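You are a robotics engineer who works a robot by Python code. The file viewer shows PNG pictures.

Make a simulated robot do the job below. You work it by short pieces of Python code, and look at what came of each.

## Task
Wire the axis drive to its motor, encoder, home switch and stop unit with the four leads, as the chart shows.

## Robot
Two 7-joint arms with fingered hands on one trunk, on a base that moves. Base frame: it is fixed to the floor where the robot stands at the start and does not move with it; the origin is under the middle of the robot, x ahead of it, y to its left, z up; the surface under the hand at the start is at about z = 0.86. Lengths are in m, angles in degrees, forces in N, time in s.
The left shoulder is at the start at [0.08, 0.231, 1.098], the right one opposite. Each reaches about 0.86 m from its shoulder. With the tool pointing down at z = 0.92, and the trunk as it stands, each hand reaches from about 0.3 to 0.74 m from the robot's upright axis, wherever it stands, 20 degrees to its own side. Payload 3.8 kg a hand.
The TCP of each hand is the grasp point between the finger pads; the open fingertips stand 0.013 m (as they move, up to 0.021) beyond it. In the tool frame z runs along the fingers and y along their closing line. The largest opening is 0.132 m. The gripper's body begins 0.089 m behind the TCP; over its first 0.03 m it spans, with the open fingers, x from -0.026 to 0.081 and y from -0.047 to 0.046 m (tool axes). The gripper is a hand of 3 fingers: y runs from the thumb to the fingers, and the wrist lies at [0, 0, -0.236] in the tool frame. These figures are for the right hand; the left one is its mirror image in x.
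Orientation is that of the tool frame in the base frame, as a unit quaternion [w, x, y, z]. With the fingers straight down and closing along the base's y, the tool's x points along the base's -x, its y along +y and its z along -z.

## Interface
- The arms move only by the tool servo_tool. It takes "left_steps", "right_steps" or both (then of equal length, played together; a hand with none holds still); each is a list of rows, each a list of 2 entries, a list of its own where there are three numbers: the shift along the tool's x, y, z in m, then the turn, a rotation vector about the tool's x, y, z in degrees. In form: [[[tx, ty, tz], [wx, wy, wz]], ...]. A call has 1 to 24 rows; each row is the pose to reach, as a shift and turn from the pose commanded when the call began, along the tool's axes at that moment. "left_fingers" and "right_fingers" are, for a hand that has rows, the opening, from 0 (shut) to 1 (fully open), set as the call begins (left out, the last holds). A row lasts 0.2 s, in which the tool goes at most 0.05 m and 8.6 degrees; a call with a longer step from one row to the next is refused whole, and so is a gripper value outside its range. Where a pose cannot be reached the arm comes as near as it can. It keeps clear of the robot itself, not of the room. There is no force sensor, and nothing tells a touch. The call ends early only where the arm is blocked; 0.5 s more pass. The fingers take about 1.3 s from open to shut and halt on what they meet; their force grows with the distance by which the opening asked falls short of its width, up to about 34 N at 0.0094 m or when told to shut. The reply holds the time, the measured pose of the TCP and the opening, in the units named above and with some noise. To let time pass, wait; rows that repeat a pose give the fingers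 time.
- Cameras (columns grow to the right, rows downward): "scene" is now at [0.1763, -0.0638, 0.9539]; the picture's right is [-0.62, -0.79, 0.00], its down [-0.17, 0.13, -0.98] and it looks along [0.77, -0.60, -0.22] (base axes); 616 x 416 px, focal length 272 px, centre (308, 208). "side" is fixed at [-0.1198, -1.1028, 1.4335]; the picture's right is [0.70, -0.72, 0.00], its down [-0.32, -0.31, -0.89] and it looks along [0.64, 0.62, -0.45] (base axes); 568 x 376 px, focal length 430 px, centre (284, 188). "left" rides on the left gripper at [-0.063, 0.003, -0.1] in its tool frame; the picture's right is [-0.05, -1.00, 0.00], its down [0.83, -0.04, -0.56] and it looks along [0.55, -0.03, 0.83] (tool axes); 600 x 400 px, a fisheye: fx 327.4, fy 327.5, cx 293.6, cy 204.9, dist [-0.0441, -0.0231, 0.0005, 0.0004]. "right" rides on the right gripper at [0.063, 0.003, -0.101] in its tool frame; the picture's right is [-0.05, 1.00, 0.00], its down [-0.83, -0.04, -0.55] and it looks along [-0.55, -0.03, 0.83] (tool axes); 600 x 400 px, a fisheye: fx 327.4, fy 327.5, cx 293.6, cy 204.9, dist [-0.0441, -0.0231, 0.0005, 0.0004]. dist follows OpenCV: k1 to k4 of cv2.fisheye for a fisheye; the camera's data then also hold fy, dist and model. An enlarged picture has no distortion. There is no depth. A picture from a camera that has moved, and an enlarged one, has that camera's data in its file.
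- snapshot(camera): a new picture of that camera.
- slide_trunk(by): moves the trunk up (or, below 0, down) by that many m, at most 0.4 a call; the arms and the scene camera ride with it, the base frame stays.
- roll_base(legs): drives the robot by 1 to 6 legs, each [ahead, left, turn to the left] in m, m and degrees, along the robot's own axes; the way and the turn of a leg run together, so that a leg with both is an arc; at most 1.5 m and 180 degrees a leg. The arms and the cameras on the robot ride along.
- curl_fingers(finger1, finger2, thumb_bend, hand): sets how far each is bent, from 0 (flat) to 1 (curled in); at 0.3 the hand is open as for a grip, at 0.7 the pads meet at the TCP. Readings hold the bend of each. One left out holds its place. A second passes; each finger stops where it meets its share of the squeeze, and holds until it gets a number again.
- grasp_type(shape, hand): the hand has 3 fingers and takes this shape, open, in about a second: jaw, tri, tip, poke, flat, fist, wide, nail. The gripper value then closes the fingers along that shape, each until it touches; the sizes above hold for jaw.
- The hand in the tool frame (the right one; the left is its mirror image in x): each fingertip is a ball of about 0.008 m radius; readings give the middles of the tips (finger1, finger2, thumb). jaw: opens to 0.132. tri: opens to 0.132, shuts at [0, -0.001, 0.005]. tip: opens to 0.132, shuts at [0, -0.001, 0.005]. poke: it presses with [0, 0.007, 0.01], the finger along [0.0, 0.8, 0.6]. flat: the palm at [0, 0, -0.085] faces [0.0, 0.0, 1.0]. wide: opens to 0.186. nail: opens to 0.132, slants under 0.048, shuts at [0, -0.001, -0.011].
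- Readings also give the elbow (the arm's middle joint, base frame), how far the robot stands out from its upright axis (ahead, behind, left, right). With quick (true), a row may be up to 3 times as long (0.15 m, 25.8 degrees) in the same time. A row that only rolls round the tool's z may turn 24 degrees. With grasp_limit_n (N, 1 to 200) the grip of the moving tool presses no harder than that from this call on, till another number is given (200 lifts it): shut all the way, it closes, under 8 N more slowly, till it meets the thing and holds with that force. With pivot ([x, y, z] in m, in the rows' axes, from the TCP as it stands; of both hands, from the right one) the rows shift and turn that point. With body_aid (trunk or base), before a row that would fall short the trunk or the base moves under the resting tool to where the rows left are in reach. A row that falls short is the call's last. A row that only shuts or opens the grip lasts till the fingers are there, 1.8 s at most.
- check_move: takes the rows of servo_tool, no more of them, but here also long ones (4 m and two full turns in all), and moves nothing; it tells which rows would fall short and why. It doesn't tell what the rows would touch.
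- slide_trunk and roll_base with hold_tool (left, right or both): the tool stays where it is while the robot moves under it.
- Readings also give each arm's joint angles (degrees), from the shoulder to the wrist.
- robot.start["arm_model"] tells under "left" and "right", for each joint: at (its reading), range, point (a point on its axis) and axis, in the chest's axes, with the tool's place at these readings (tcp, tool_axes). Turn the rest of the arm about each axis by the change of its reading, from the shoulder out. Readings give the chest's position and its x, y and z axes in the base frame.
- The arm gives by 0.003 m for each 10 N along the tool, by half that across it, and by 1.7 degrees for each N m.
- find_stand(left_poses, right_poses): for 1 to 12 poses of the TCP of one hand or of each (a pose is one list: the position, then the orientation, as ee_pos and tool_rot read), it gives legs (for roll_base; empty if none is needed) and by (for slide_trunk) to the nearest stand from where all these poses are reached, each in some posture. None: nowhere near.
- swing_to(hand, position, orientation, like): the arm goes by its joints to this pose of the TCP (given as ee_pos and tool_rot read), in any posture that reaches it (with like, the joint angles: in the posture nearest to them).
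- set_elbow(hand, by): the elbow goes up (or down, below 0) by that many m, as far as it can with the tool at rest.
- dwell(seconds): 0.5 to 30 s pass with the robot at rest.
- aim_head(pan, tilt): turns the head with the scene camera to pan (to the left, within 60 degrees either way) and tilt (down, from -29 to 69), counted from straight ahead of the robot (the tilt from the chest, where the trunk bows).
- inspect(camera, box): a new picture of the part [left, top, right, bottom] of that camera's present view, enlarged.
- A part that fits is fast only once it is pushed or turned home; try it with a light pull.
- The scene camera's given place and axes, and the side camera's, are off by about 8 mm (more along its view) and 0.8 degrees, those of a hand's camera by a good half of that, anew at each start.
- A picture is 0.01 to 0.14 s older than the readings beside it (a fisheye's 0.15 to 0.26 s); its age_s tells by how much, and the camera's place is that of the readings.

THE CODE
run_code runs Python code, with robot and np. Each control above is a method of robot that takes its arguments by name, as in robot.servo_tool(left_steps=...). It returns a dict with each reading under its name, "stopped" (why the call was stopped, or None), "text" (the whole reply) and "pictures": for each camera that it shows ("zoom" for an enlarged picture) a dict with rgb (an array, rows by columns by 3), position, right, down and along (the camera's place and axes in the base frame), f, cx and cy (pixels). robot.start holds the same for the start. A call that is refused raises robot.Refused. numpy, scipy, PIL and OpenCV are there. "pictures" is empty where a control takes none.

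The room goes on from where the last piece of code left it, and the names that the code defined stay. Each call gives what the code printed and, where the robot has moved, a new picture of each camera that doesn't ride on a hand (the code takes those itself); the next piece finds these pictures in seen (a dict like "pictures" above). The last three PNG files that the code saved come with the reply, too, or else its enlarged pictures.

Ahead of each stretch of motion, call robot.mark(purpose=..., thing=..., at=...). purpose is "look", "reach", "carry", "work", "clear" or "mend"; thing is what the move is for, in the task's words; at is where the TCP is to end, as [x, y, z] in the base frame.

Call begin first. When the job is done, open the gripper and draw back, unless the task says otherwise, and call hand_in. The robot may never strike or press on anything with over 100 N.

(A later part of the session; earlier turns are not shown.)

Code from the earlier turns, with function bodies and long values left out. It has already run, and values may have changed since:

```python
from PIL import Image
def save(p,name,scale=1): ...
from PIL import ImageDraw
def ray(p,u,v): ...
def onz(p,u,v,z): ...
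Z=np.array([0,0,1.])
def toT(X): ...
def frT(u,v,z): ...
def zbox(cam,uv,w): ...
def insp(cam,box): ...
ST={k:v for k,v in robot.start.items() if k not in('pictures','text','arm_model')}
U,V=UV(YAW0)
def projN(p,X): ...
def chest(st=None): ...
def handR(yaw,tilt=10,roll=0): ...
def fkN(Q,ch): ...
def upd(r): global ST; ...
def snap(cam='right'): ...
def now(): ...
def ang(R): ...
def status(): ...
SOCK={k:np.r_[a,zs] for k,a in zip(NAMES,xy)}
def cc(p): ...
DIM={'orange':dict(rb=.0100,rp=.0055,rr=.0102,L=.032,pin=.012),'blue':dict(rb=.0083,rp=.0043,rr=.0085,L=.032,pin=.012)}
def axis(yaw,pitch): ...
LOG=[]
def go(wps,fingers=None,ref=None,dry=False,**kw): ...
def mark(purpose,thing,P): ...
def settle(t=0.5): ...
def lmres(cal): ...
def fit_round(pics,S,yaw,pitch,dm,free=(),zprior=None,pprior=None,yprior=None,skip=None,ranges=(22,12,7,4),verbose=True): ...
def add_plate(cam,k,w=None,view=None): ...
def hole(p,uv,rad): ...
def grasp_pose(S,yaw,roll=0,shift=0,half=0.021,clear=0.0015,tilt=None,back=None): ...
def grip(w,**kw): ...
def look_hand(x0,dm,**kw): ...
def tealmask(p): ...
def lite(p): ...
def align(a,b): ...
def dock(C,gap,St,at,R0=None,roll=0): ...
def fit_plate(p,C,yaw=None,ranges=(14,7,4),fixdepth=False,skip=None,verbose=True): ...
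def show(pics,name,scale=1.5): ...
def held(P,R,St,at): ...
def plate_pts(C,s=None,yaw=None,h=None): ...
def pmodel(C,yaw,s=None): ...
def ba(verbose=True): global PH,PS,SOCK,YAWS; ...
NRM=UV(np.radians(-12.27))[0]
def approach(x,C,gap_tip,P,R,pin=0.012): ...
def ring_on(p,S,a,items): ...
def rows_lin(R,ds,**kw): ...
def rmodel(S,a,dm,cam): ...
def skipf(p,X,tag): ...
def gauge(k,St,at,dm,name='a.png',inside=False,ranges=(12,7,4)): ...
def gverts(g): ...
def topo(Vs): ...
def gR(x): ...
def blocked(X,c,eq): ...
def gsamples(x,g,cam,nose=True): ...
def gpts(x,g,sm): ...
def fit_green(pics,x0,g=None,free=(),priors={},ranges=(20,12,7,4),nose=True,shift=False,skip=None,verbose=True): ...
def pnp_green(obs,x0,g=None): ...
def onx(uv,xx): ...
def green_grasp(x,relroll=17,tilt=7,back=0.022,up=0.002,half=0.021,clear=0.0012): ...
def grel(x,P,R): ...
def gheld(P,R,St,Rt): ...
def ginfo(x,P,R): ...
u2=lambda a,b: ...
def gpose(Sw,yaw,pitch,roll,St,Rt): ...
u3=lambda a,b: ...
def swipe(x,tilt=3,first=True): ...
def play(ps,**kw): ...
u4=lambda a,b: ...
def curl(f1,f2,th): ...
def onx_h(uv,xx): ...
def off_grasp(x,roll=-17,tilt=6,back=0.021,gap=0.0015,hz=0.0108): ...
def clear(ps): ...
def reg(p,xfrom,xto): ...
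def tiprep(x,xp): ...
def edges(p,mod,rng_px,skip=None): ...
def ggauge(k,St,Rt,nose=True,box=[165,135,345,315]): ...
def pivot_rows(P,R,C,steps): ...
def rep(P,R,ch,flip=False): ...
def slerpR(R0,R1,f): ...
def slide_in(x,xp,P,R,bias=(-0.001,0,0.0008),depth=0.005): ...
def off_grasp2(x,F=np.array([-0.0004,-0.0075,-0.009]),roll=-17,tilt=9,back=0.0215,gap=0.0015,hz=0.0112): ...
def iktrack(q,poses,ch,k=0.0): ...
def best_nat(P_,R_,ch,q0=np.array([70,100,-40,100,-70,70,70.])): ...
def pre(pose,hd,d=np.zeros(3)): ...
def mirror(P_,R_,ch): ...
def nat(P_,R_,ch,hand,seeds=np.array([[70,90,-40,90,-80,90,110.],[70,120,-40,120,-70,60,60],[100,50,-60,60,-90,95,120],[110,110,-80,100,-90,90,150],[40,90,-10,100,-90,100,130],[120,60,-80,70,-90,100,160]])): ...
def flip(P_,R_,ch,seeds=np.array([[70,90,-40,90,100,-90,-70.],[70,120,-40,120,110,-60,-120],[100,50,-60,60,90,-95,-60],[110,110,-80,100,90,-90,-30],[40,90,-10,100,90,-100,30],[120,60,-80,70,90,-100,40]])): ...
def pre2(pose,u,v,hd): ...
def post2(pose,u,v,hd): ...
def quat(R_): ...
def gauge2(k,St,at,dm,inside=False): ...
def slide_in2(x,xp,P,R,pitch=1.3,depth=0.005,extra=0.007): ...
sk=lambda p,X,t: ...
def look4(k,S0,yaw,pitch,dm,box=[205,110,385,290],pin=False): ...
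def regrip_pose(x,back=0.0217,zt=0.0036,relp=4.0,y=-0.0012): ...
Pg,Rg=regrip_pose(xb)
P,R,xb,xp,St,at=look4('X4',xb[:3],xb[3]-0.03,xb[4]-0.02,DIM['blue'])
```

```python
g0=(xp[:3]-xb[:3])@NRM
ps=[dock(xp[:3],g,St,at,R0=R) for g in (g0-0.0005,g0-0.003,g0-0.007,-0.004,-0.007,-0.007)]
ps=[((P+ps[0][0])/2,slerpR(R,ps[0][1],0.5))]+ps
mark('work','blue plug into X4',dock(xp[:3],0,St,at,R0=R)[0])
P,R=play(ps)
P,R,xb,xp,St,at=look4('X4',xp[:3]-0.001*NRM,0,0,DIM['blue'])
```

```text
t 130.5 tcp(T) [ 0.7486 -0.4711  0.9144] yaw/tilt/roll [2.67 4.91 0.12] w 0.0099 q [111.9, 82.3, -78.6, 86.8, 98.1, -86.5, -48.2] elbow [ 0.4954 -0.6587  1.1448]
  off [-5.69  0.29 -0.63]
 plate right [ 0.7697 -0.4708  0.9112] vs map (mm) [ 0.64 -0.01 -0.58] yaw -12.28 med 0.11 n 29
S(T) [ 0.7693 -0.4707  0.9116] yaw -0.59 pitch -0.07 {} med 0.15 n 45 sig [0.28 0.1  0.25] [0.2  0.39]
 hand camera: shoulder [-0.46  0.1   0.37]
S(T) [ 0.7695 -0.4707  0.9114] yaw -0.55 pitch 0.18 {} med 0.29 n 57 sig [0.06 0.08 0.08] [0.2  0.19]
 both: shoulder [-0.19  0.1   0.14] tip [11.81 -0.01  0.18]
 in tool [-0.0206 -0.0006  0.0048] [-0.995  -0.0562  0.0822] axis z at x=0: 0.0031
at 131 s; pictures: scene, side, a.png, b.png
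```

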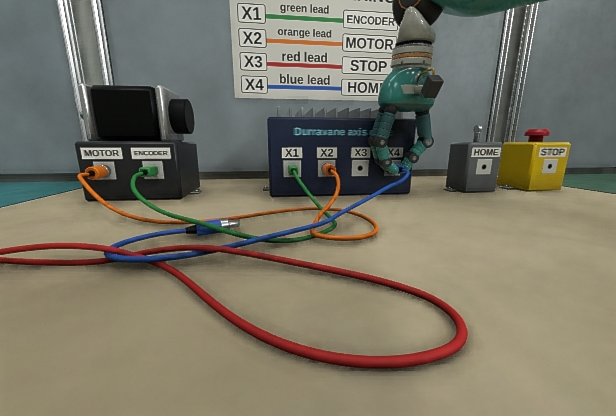

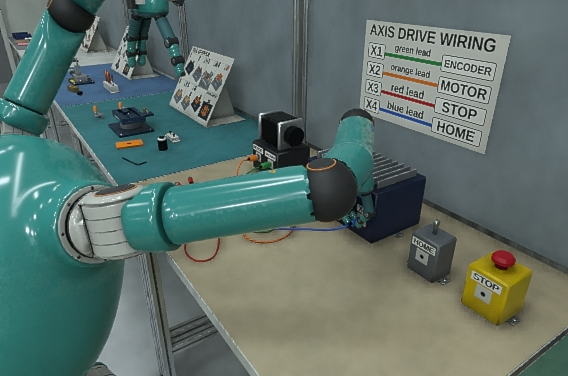

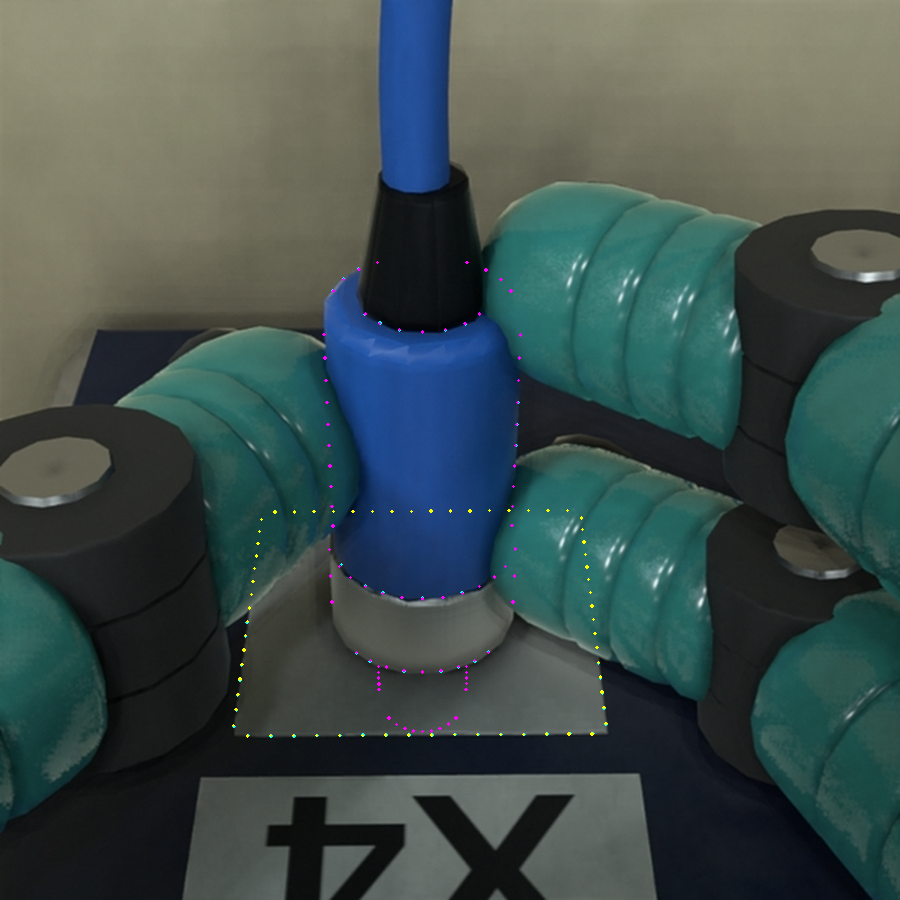

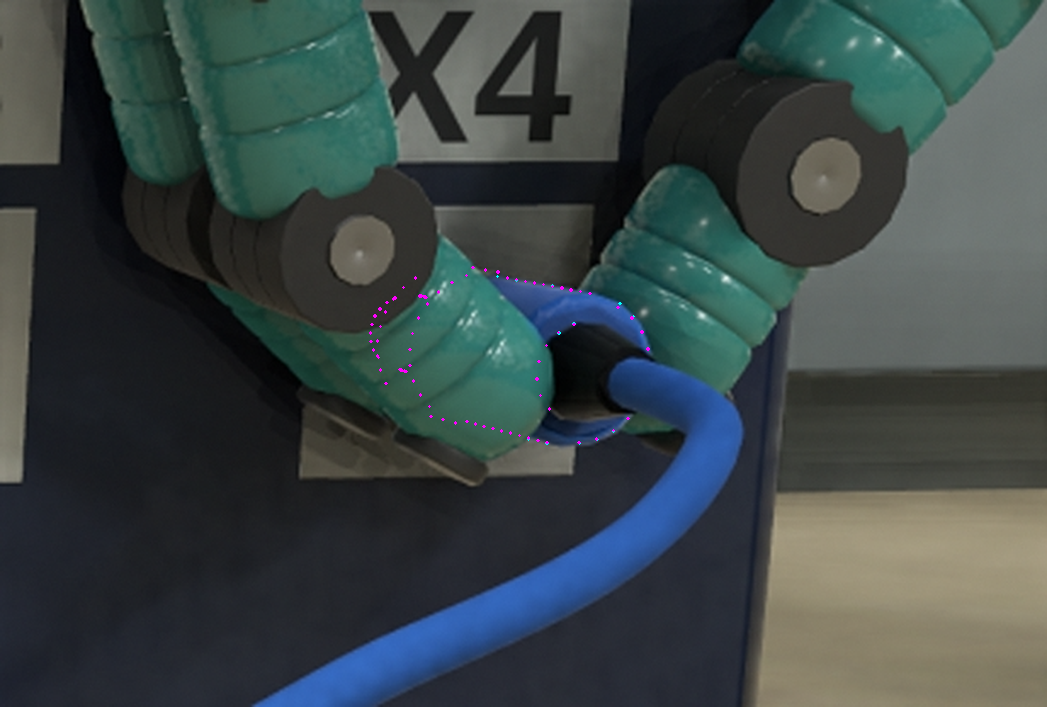

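```python
mark('work','blue plug in X4: light pull',P)
rows_lin(R,[-0.0055*NRM,-0.0095*NRM,-0.0095*NRM])
P,R,xb,xp,St,at=look4('X4',xb[:3],0,0,DIM['blue'])
sc=snap('scene'); pb=insp('scene',[90,185,290,300]); save(pb,'c.png',1.8)
```

```text
t 131.6 tcp(T) [ 0.7474 -0.4717  0.9149] yaw/tilt/roll [2.66 5.67 0.11] w 0.0097 q [111.7, 83.3, -78.3, 88.7, 97.7, -85.9, -47.1] elbow [ 0.4967 -0.6651  1.1455]
  asked (mm,T) [-9.5 -0.  -0. ] went [-1.25 -0.63  0.46] tips [[0.012, 0.0134, 0.0044], [-0.0127, 0.0131, 0.0059], [-0.0005, -0.0119, 0.004]]
 plate right [ 0.7694 -0.4714  0.9115] vs map (mm) [-0.26  0.02  0.24] yaw -12.34 med 0.15 n 29
S(T) [ 0.769  -0.4713  0.9119] yaw -0.54 pitch -0.04 {} med 0.28 n 46 sig [0.31 0.11 0.27] [0.22 0.41]
 hand camera: shoulder [-0.39  0.11  0.39]
S(T) [ 0.7693 -0.4714  0.9117] yaw -0.62 pitch 0.25 {} med 0.27 n 58 sig [0.06 0.08 0.08] [0.21 0.19]
 both: shoulder [-0.1   0.08  0.16] tip [11.9  -0.04  0.21]
 in tool [-0.0215 -0.0007  0.0054] [-0.9939 -0.0571  0.0943] axis z at x=0: 0.0034
at 132 s; pictures: scene, side, a.png, b.png, c.png
```

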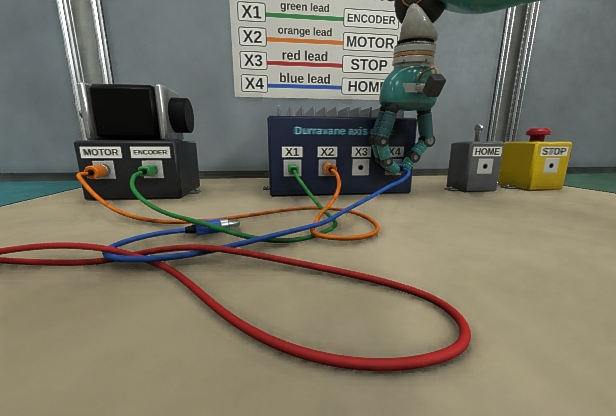

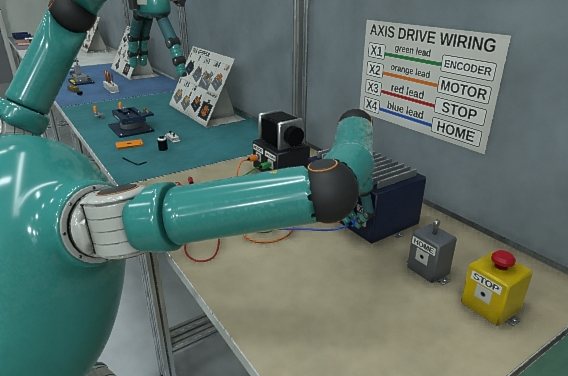

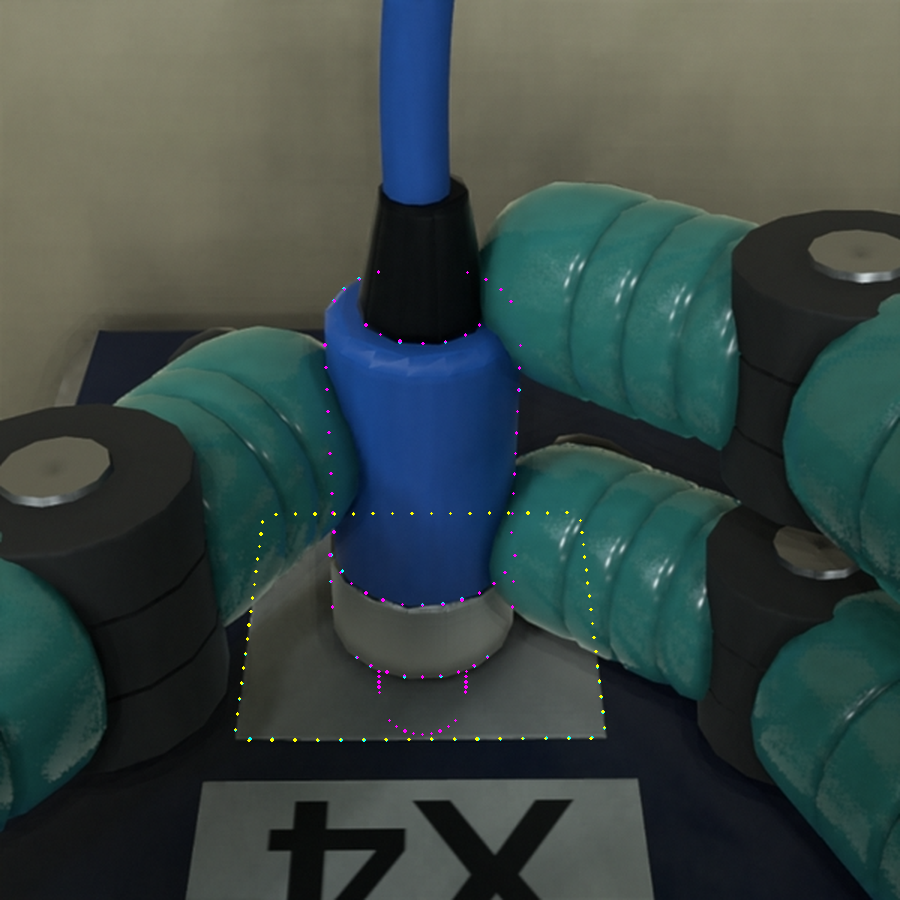

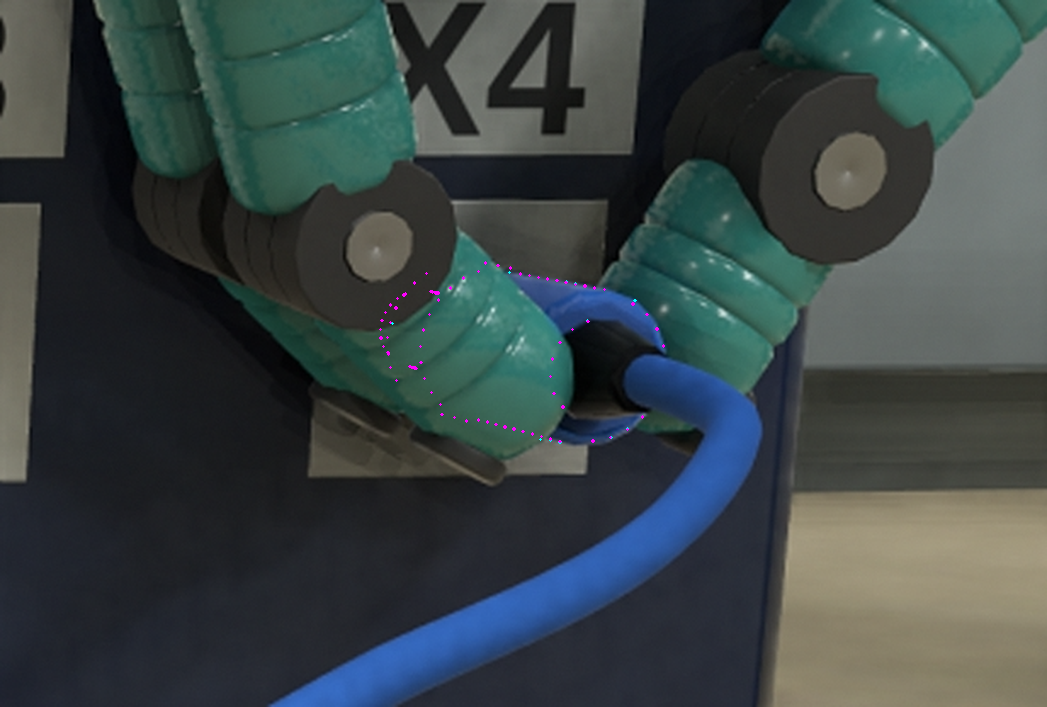

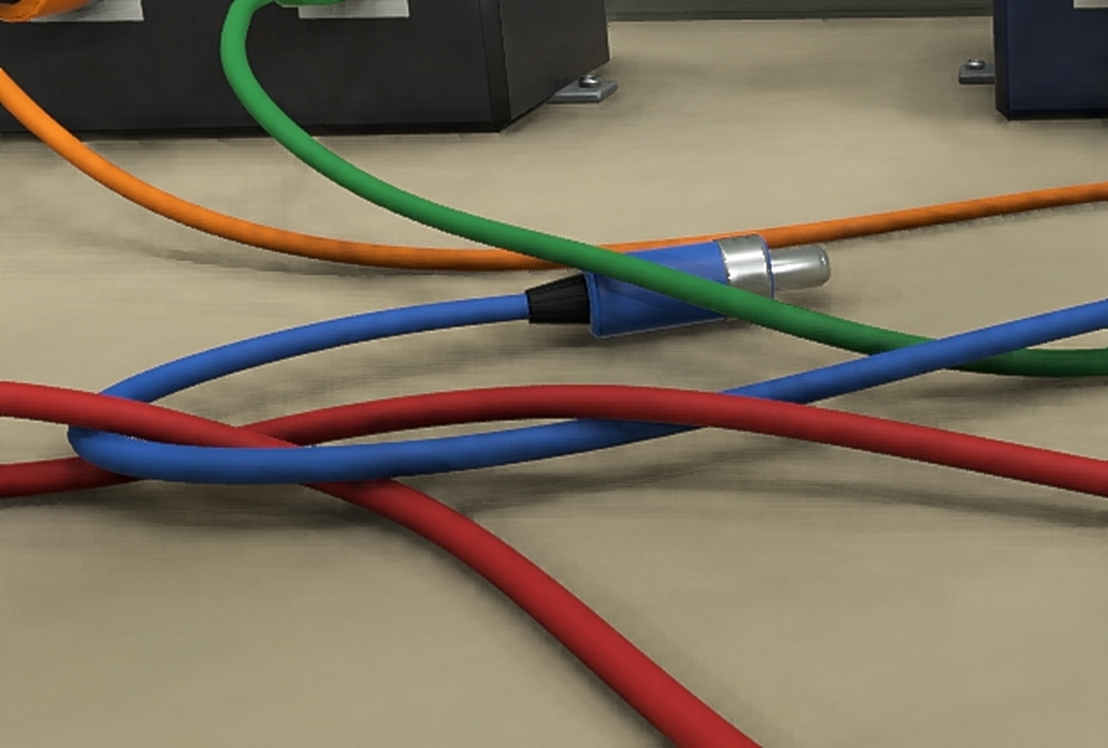

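```python
pb1=insp('scene',[170,205,260,260]); S0=onz(cc(pb),765/1.8,272/1.8,0.871)
xb1=fit_round([pb1],S0,np.radians(-55),0,DIM['blue'],zprior=(0.871,0.00005),pprior=(0,0.02),skip=skipf,ranges=(25,14,7,4)); show([pb1],'b.png',1.5)
print('drive top',[np.round(toT((lambda o,d:o+d*(0.769-o@U)/(d@U))(*ray(cc(sc),px,py))),4) for px,py in((300,118),(400,118),(490,143),(550,143))])
a=axis(xb1[3],0); Rh=handR(np.degrees(xb1[3]),0,0); Ph=xb1[:3]-0.045*a; Ph[2]=0.935
P,R=now()
wps=[(P+0.045*Z-0.012*NRM,R),(frT(0.65,-0.34,0.975),slerpR(R,Rh,0.5)),(Ph+0.012*Z+0.02*a,Rh),(Ph,Rh)]
ps=go(wps,dry=True,vmax=0.036,smooth=0.05)
mark('clear','blue plug in X4',wps[0][0])
r=upd(robot.grasp_type(shape='nail',hand='right')); LOG.append(r['text']); status(); print(ST['right_fingertips'],ST['right_bend'],ST['right_shape'])
mark('reach','blue plug for HOME',xb1[:3]-0.0215*a)
go([wps[0]],vmax=0.03) if False else None
go(wps,fingers=0.26,vmax=0.036,smooth=0.05)
P,R=settle()
pa=insp('right',[150,110,430,390]); save(pa,'a.png',1.7)
save(insp('scene',[110,110,290,270]),'c.png',1.7)
```

```text
S(T) [ 0.589  -0.2095  0.871 ] yaw -67.34 pitch -0.22 {} med 0.20 n 88 sig [0.23 0.05 0.05] [0.5  0.23]
drive top [array([ 0.769 , -0.3043,  0.9945]), array([ 0.769 , -0.4764,  0.9967]), array([ 0.769 , -0.6529,  0.9554]), array([ 0.769 , -0.777 ,  0.9557])]
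13 every row is in reach
right fingertips at the last pose, as now bent (base frame): [[0.533, -0.271, 0.93], [0.537, -0.294, 0.93], [0.51, -0.287, 0.931]]
t 132.5 tcp(T) [ 0.7453 -0.4719  0.9155] yaw/tilt/roll [2.63 5.53 0.14] w 0.1217 q [111.7, 83.3, -78.3, 88.9, 97.8, -86.0, -47.0] elbow [ 0.493  -0.6664  1.1431]
[[0.0117, 0.0654, 0.0082], [-0.0115, 0.0691, 0.0065], [-0.0001, -0.0698, 0.0055]] [0.35, 0.33, 0.33] nail
t 135.7 tcp(T) [ 0.5711 -0.1655  0.9316] yaw/tilt/roll [-67.33   0.04  -0.11] w 0.0339 q [127.4, 46.9, -81.4, 97.2, 105.6, -87.8, 69.4] elbow [ 0.5539 -0.4662  1.1731]
  off target (mm, T) [-0.59  2.47 -3.36] deg [-0.06  0.1   0.01] tips [[0.0118, 0.025, -0.0102], [-0.0113, 0.0249, -0.0105], [0.0006, -0.0259, -0.0118]]
t 136.2 tcp(T) [ 0.5709 -0.1656  0.9313] yaw/tilt/roll [-67.37   0.08  -0.15] w 0.0339 q [127.4, 46.9, -81.4, 97.2, 105.5, -87.8, 69.5] elbow [ 0.5539 -0.4662  1.1731]
  tips [[0.0118, 0.025, -0.0102], [-0.0113, 0.0249, -0.0105], [0.0006, -0.0259, -0.0118]] [0.64, 0.64, 0.47]
at 136 s; pictures: scene, side, b.png, a.png, c.png
```

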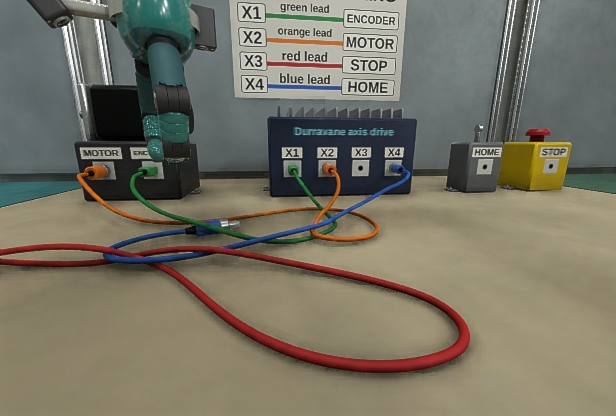

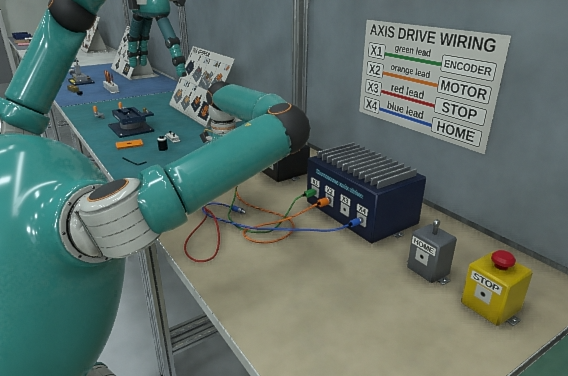

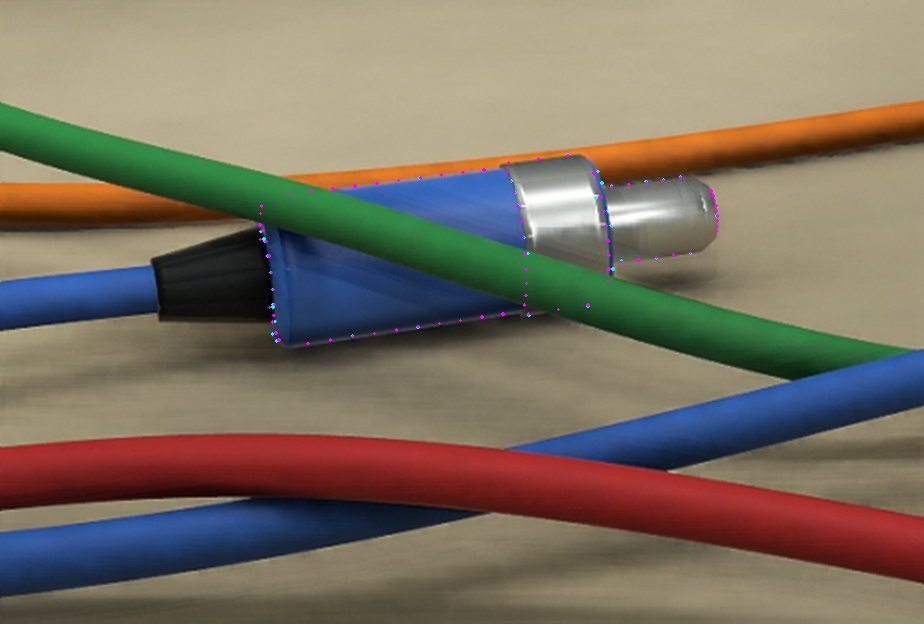

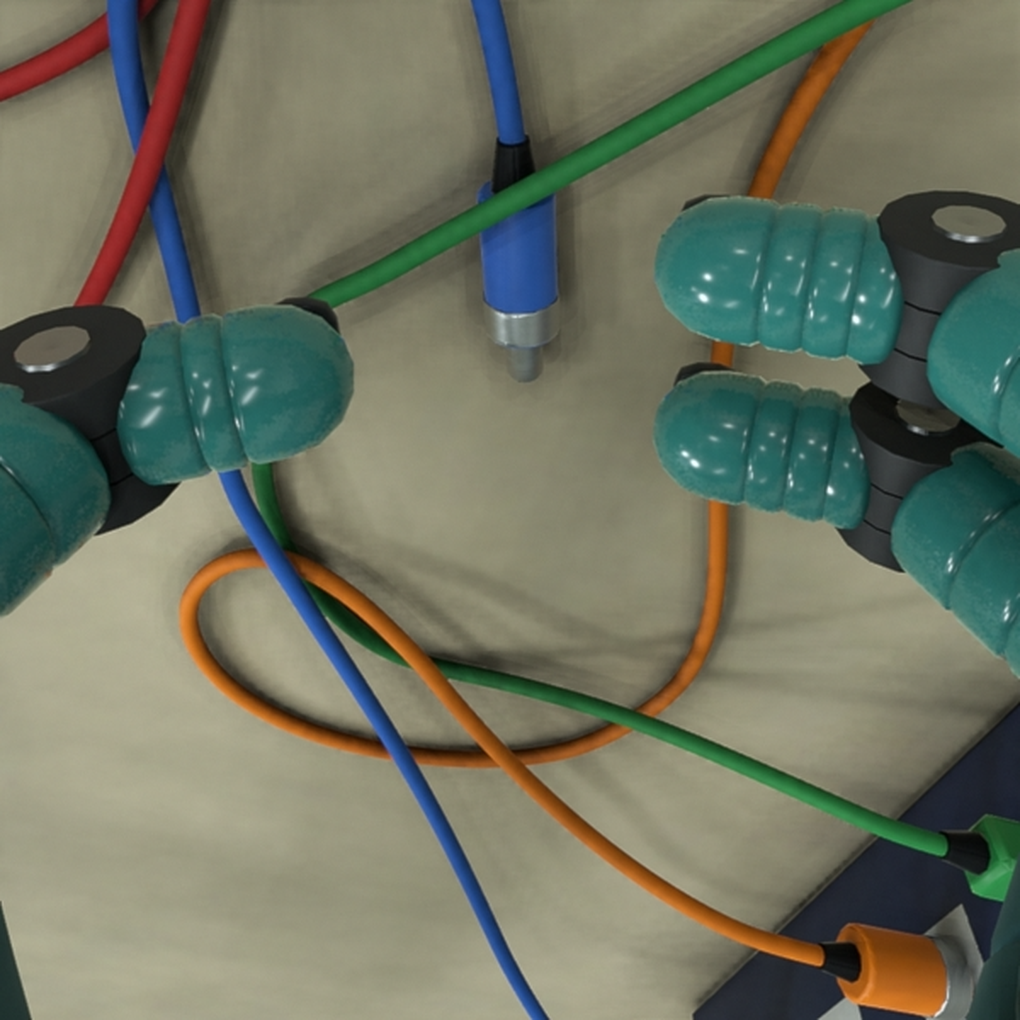

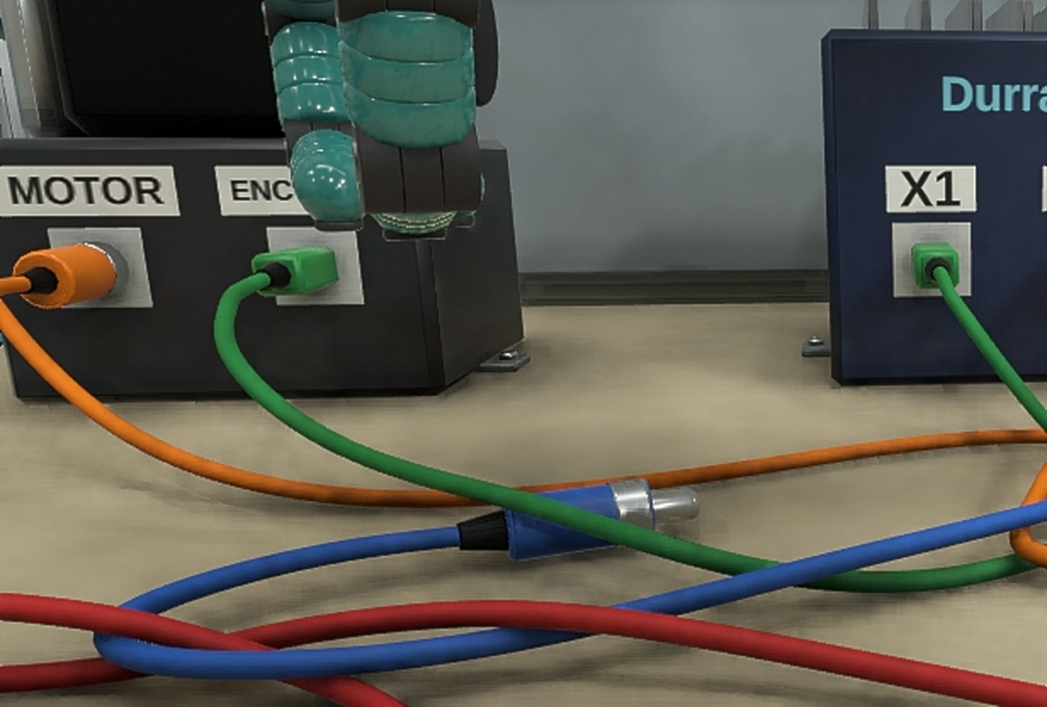

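```python
pc=insp('scene',[125,120,215,180]); save(pc,'b.png',1.6); c=cc(pc); im=Image.open('b.png'); d=ImageDraw.Draw(im)
for t in ST['right_fingertips']:
    for dz,col in((0,'red'),(0.008,'yellow'),(0.010,'cyan'),(0.012,'magenta')):
        u_,v_=projN(c,P+R@(np.array(t)+[0,0,dz]))*1.6; d.line([u_-14,v_,u_+14,v_],fill=col)
im.save('b.png')
pz=insp('right',zbox('right',projN(cc(snap('right')),xb1[:3]-0.016*a),150))
x=fit_round([pz],xb1[:3]-0.0015*Z,xb1[3],0,DIM['blue'],pprior=(0,0.01),skip=skipf,ranges=(20,12,7,4)); show([pz],'a.png',1.2)
a=axis(x[3],0); l=np.cross(Z,a); ca=cc(pa)
for nm,pts in (('green',(((335,292),0.869),((430,245),0.876),((520,197),0.8795),((640,130),0.883),((760,65),0.886),((860,12),0.889))),('blue',(((505,100),0.869),((487,5),0.868))),('orange',(((770,180),0.865),((850,30),0.865))),('red',(((150,170),0.875),((190,10),0.872)))):
    print(nm,[np.round([(X-x[:3])@a,(X-x[:3])@l],3).tolist() for X in (onz(ca,p_[0]/1.7,p_[1]/1.7,z_) for p_,z_ in pts)])
```

```text
S(T) [ 0.5901 -0.2143  0.8592] yaw -67.99 pitch 1.24 {} med 0.72 n 68 sig [0.12 0.65 0.9 ] [0.21 0.65]
green [[-0.017, -0.037], [-0.031, -0.016], [-0.042, 0.001], [-0.055, 0.022], [-0.067, 0.04], [-0.075, 0.053]]
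blue [[-0.056, -0.001], [-0.073, -0.003]]
orange [[-0.037, 0.049], [-0.065, 0.06]]
red [[-0.048, -0.065], [-0.075, -0.053]]
at 136 s; pictures: b.png, a.png
```

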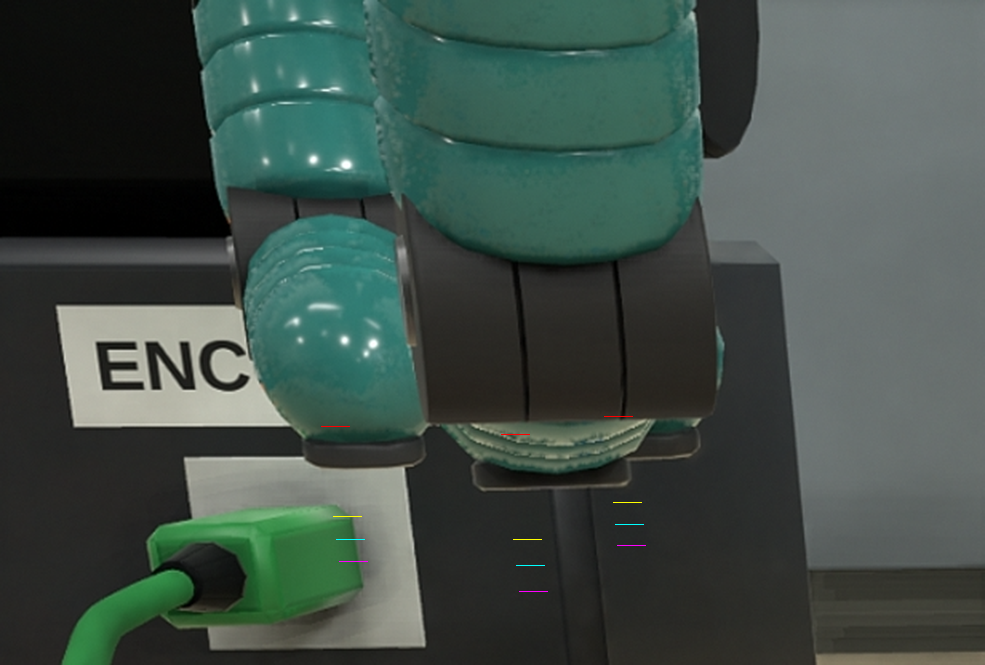

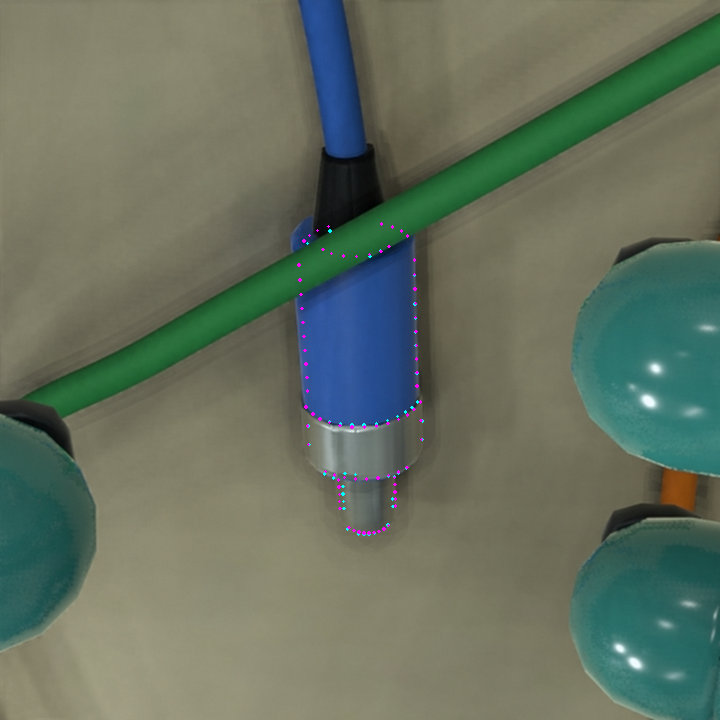

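```python
P,R=now(); print('now',P,'reading',ST['right_ee_pos'],ST['chest position'],ST['robot x, y, heading'])
p_,r_,_,_=fkN(np.array([ST['right_joint angles']]),chest()); print('fk',p_[0])
print('tips in hand picture',[np.round(projN(cc(pa),P+R@np.array(t))*1.7) for t in ST['right_fingertips']])
sc=snap('scene'); print(sc['position'],sc.get('age_s'))
for k in('ENC','X3'):
    p_=insp('scene',zbox('scene',projN(cc(sc),SOCK[k]),60)); fit_plate(p_,SOCK[k],ranges=(30,14,6,4),fixdepth=True)
pr_=snap('right'); 
for k in ('X1','X2'): print(k,projN(cc(pr_),SOCK[k]))
ph=insp('right',zbox('right',projN(cc(pr_),SOCK['X1']-0.03*NRM),110)); im=Image.fromarray(ph['rgb']); d=ImageDraw.Draw(im)
for k in('X1','X2'):
    for g in(0,0.032,0.044):
        u_,v_=projN(cc(ph),SOCK[k]-0.0015*Z-g*NRM); d.ellipse([u_-3,v_-3,u_+3,v_+3],fill='magenta')
im.resize((900,900)).save('b.png')
x=fit_round([pz],onz(cc(pz),366/1.2,452/1.2,0.865),xb1[3],0,DIM['blue'],pprior=(0,0.003),skip=lambda p,X,t:skipf(p,X,t) or t=='boot',ranges=(6,4,3)); show([pz],'a.png',1.5)
```

```text
now [ 0.5225 -0.2834  0.9313] reading [0.5239, -0.2848, 0.933] [0.0818, -0.2787, 1.0743] [0.0396, -0.2824, 2.3]
fk [ 0.5234 -0.2855  0.9329]
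tips in hand picture [array([731., 254.]), array([717., 420.]), array([283., 364.])]
[ 0.2335 -0.3109  0.9515] 0.034
 plate scene [ 0.7683 -0.0675  0.913 ] vs map (mm) [ 0.2  -0.45  0.1 ] yaw -12.33 med 0.08 n 47
 plate scene [ 0.768  -0.4108  0.9132] vs map (mm) [-0.1  -0.47  0.35] yaw -11.69 med 0.18 n 64
X1 [451.7689 363.5375]
X2 [413.6169 392.14  ]
S(T) [ 0.5876 -0.2082  0.8685] yaw -67.79 pitch -0.05 {} med 0.26 n 74 sig [0.06 0.29 0.44] [0.16 0.16]
at 136 s; pictures: b.png, a.png
```

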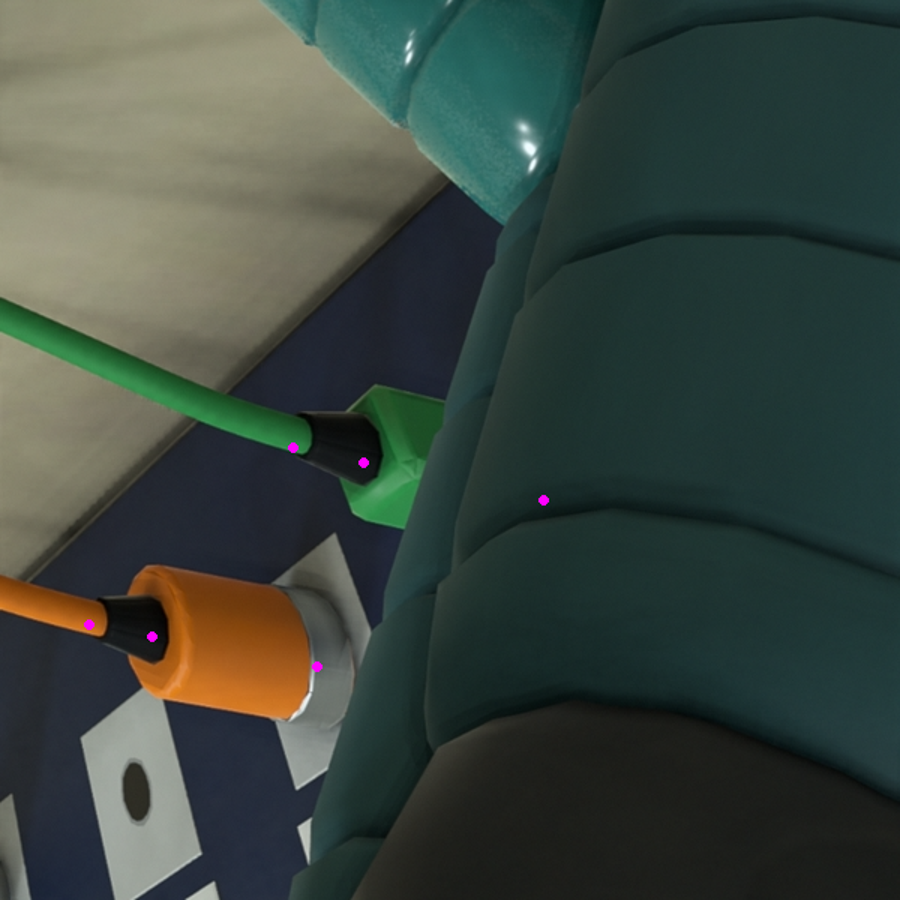

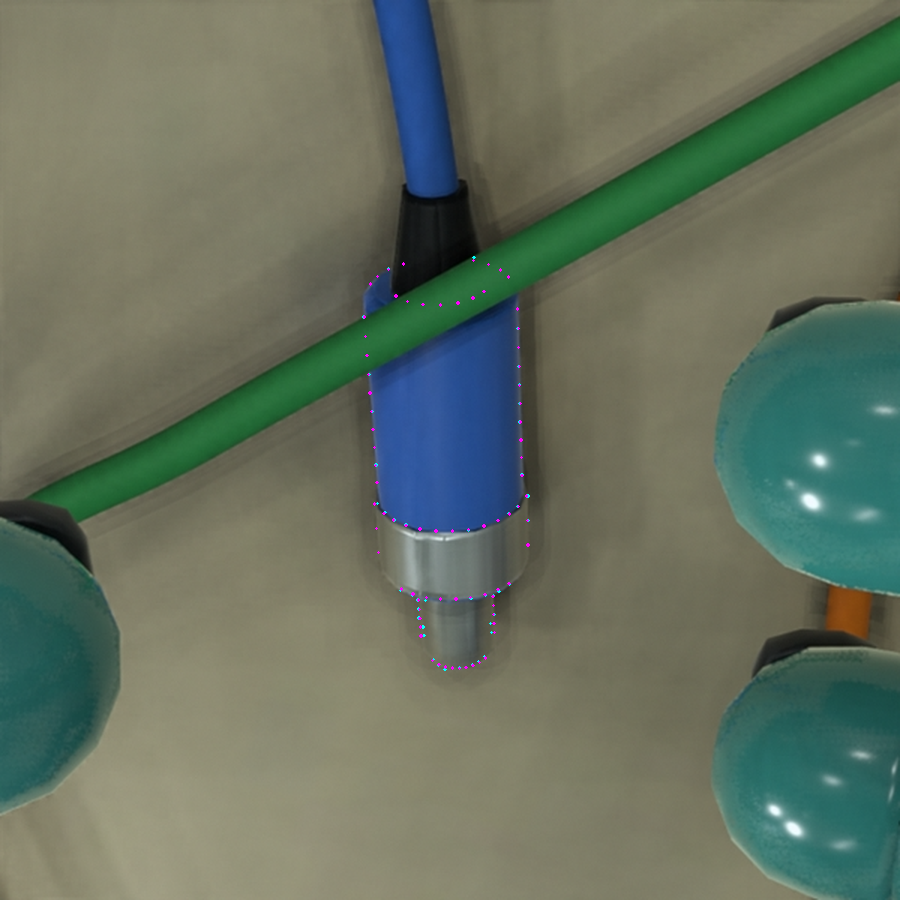

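```python
x[:3]=(lambda c_:c_+(x[:3]-c_)*(0.869-c_[2])/(x[2]-c_[2]))(cc(pz)['position']); a=axis(x[3],0); l=np.cross(Z,a); yw=np.degrees(x[3])
ZN=0.8570
def npose(T,dy,cl,lat=0.0004):
    p_=x[:3]+T*a+lat*l; p_[2]=ZN+cl; return p_,handR(yw+dy,0,0)
wps=[npose(-0.071,26,0.038),npose(-0.069,28,0.007),npose(-0.046,14,0.005),npose(-0.0212,0,0.004)]
ps=go(wps,dry=True,vmax=0.014,wmax=7,smooth=0.025)
for p_,r_ in ps: print(np.round([(p_-x[:3])@a,(p_-x[:3])@l,p_[2]-ZN],4),np.round(ang(r_)[0]-yw))
mark('reach','blue plug for HOME',wps[-1][0])
go(wps,vmax=0.014,wmax=7,smooth=0.025)
P,R=settle()
pa=insp('right',[190,120,390,320]); save(pa,'a.png',1.5)
save(insp('scene',[140,180,275,270]),'b.png',1.7)
```

```text
11 every row is in reach
right fingertips at the last pose, as now bent (base frame): [[0.55, -0.293, 0.874], [0.555, -0.317, 0.874], [0.502, -0.313, 0.875]]
[-0.0495  0.0006  0.0684] 5.0
[-0.0565  0.0005  0.0586] 11.0
[-0.0634  0.0005  0.0488] 18.0
[-0.0699  0.0004  0.0388] 25.0
[-0.0702  0.0004  0.0256] 27.0
[-0.0692  0.0004  0.0119] 28.0
[-0.0616  0.0004  0.0064] 23.0
[-0.0502  0.0004  0.0054] 17.0
[-0.0383  0.0004  0.0047] 10.0
[-0.0261  0.0004  0.0042] 3.0
[-0.0212  0.0004  0.004 ] 0.0
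t 138.8 tcp(T) [ 0.5798 -0.1895  0.8637] yaw/tilt/roll [-67.84  -0.16   0.16] w 0.0339 q [120.2, 49.5, -84.6, 101.6, 98.6, -81.6, 69.7] elbow [ 0.5609 -0.4861  1.1369]
  off target (mm, T) [-0.03 -1.42  2.71] deg [ 0.19 -0.13 -0.05] tips [[0.0118, 0.025, -0.0102], [-0.0113, 0.0249, -0.0105], [0.0006, -0.0259, -0.0118]]
t 139.3 tcp(T) [ 0.5799 -0.1895  0.8638] yaw/tilt/roll [-67.76  -0.12   0.17] w 0.0343 q [120.2, 49.4, -84.6, 101.6, 98.6, -81.6, 69.6] elbow [ 0.5609 -0.4861  1.1369]
  tips [[0.0118, 0.025, -0.0102], [-0.0113, 0.0249, -0.0105], [0.0006, -0.0259, -0.0118]] [0.64, 0.64, 0.47]
at 139 s; pictures: scene, side, a.png, b.png
```

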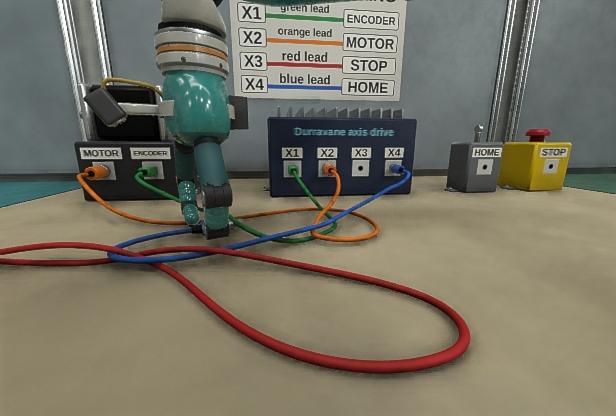

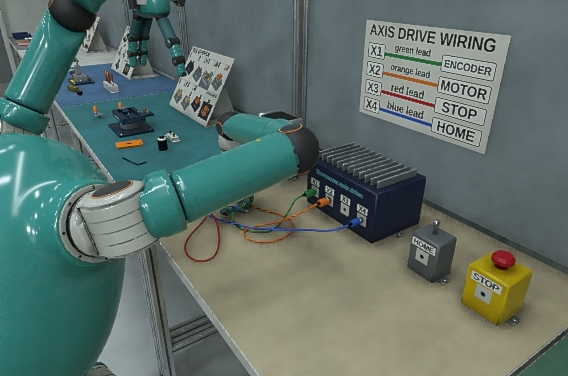

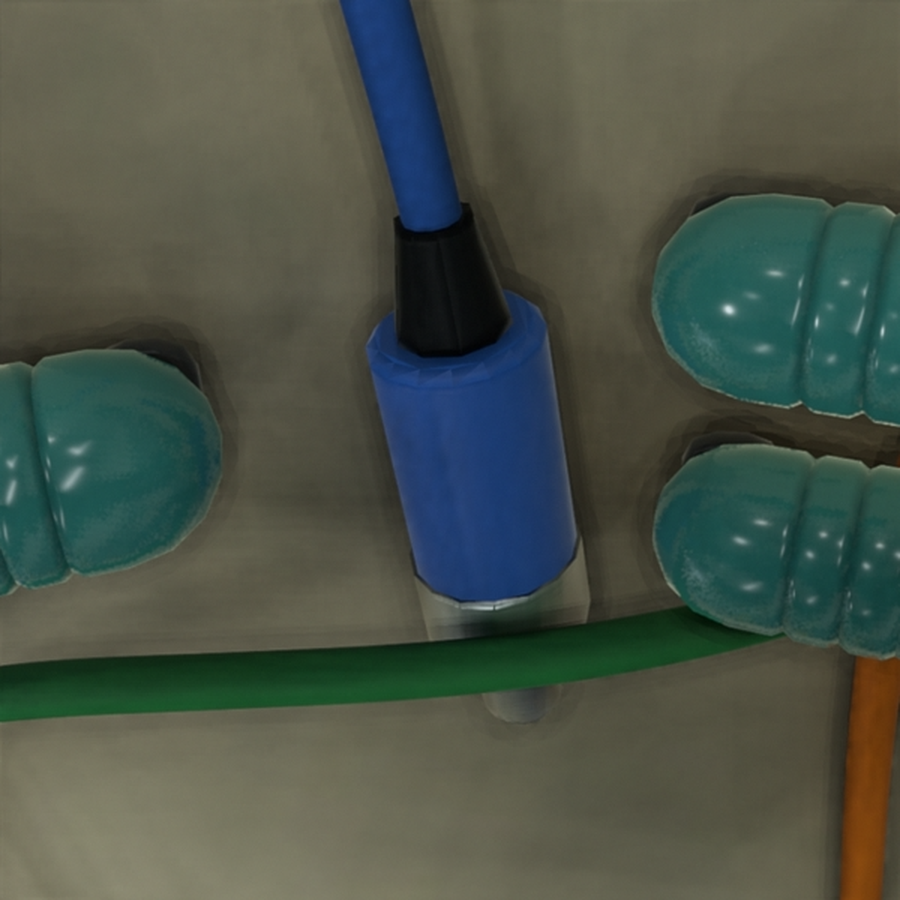

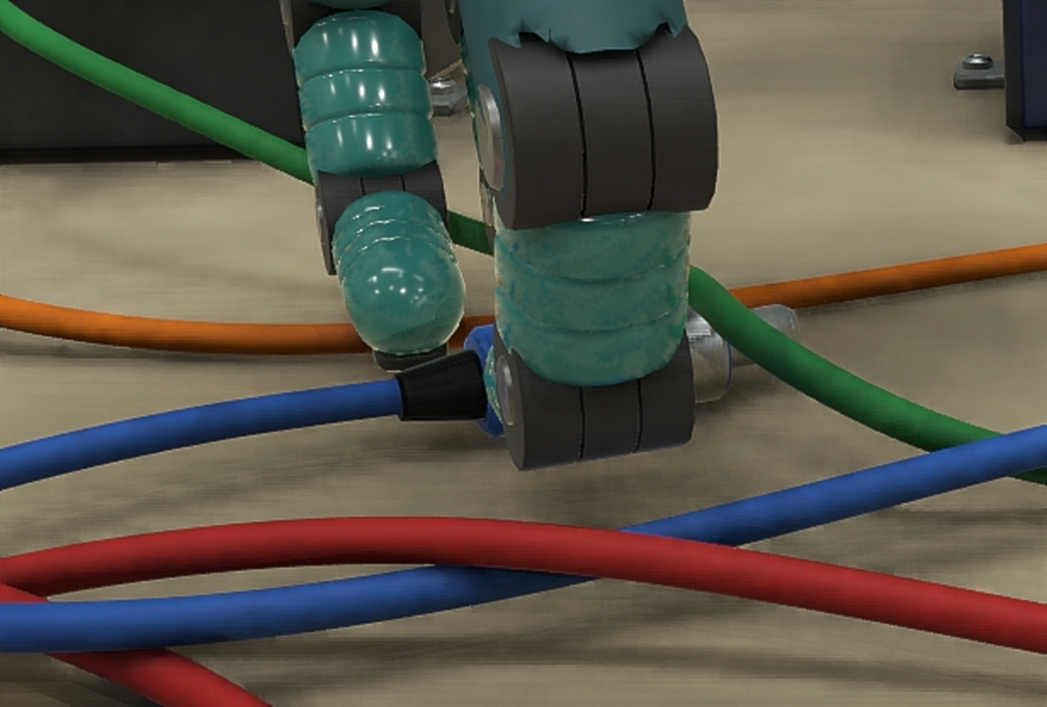

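```python
sk=lambda p,X,t:skipf(p,X,t) or t in('pin','rim')
x2=fit_round([pa],onz(cc(pa),510/1.5,635/1.5,0.869),x[3]+0.1,0,DIM['blue'],pprior=(0,0.005),skip=sk,ranges=(14,8,5,3)); show([pa],'a.png',1.4)
print('in tool',R.T@(x2[:3]-P),'reading',ST['right_ee_pos'],P)
pc=insp('scene',[170,200,245,250]); save(pc,'b.png',1.6); c=cc(pc); im=Image.open('b.png'); d=ImageDraw.Draw(im)
t=np.array(ST['right_fingertips'][0]); X=P+R@t
for z_,col in((X[2],'red'),(0.872,'yellow'),(0.868,'cyan'),(0.864,'magenta')):
    u_,v_=projN(c,np.r_[X[:2],z_])*1.6; d.line([u_-50,v_,u_+50,v_],fill=col)
im.save('b.png'); print(X)
```

```text
S(T) [ 0.594  -0.2116  0.8699] yaw -61.67 pitch -0.06 {} med 0.16 n 66 sig [0.07 0.19 0.2 ] [0.17 0.21]
in tool [-0.0258  0.0047 -0.0062] reading [0.5291, -0.31, 0.8626] [ 0.5262 -0.3087  0.8638]
[ 0.5488 -0.2928  0.874 ]
at 139 s; pictures: a.png, b.png
```

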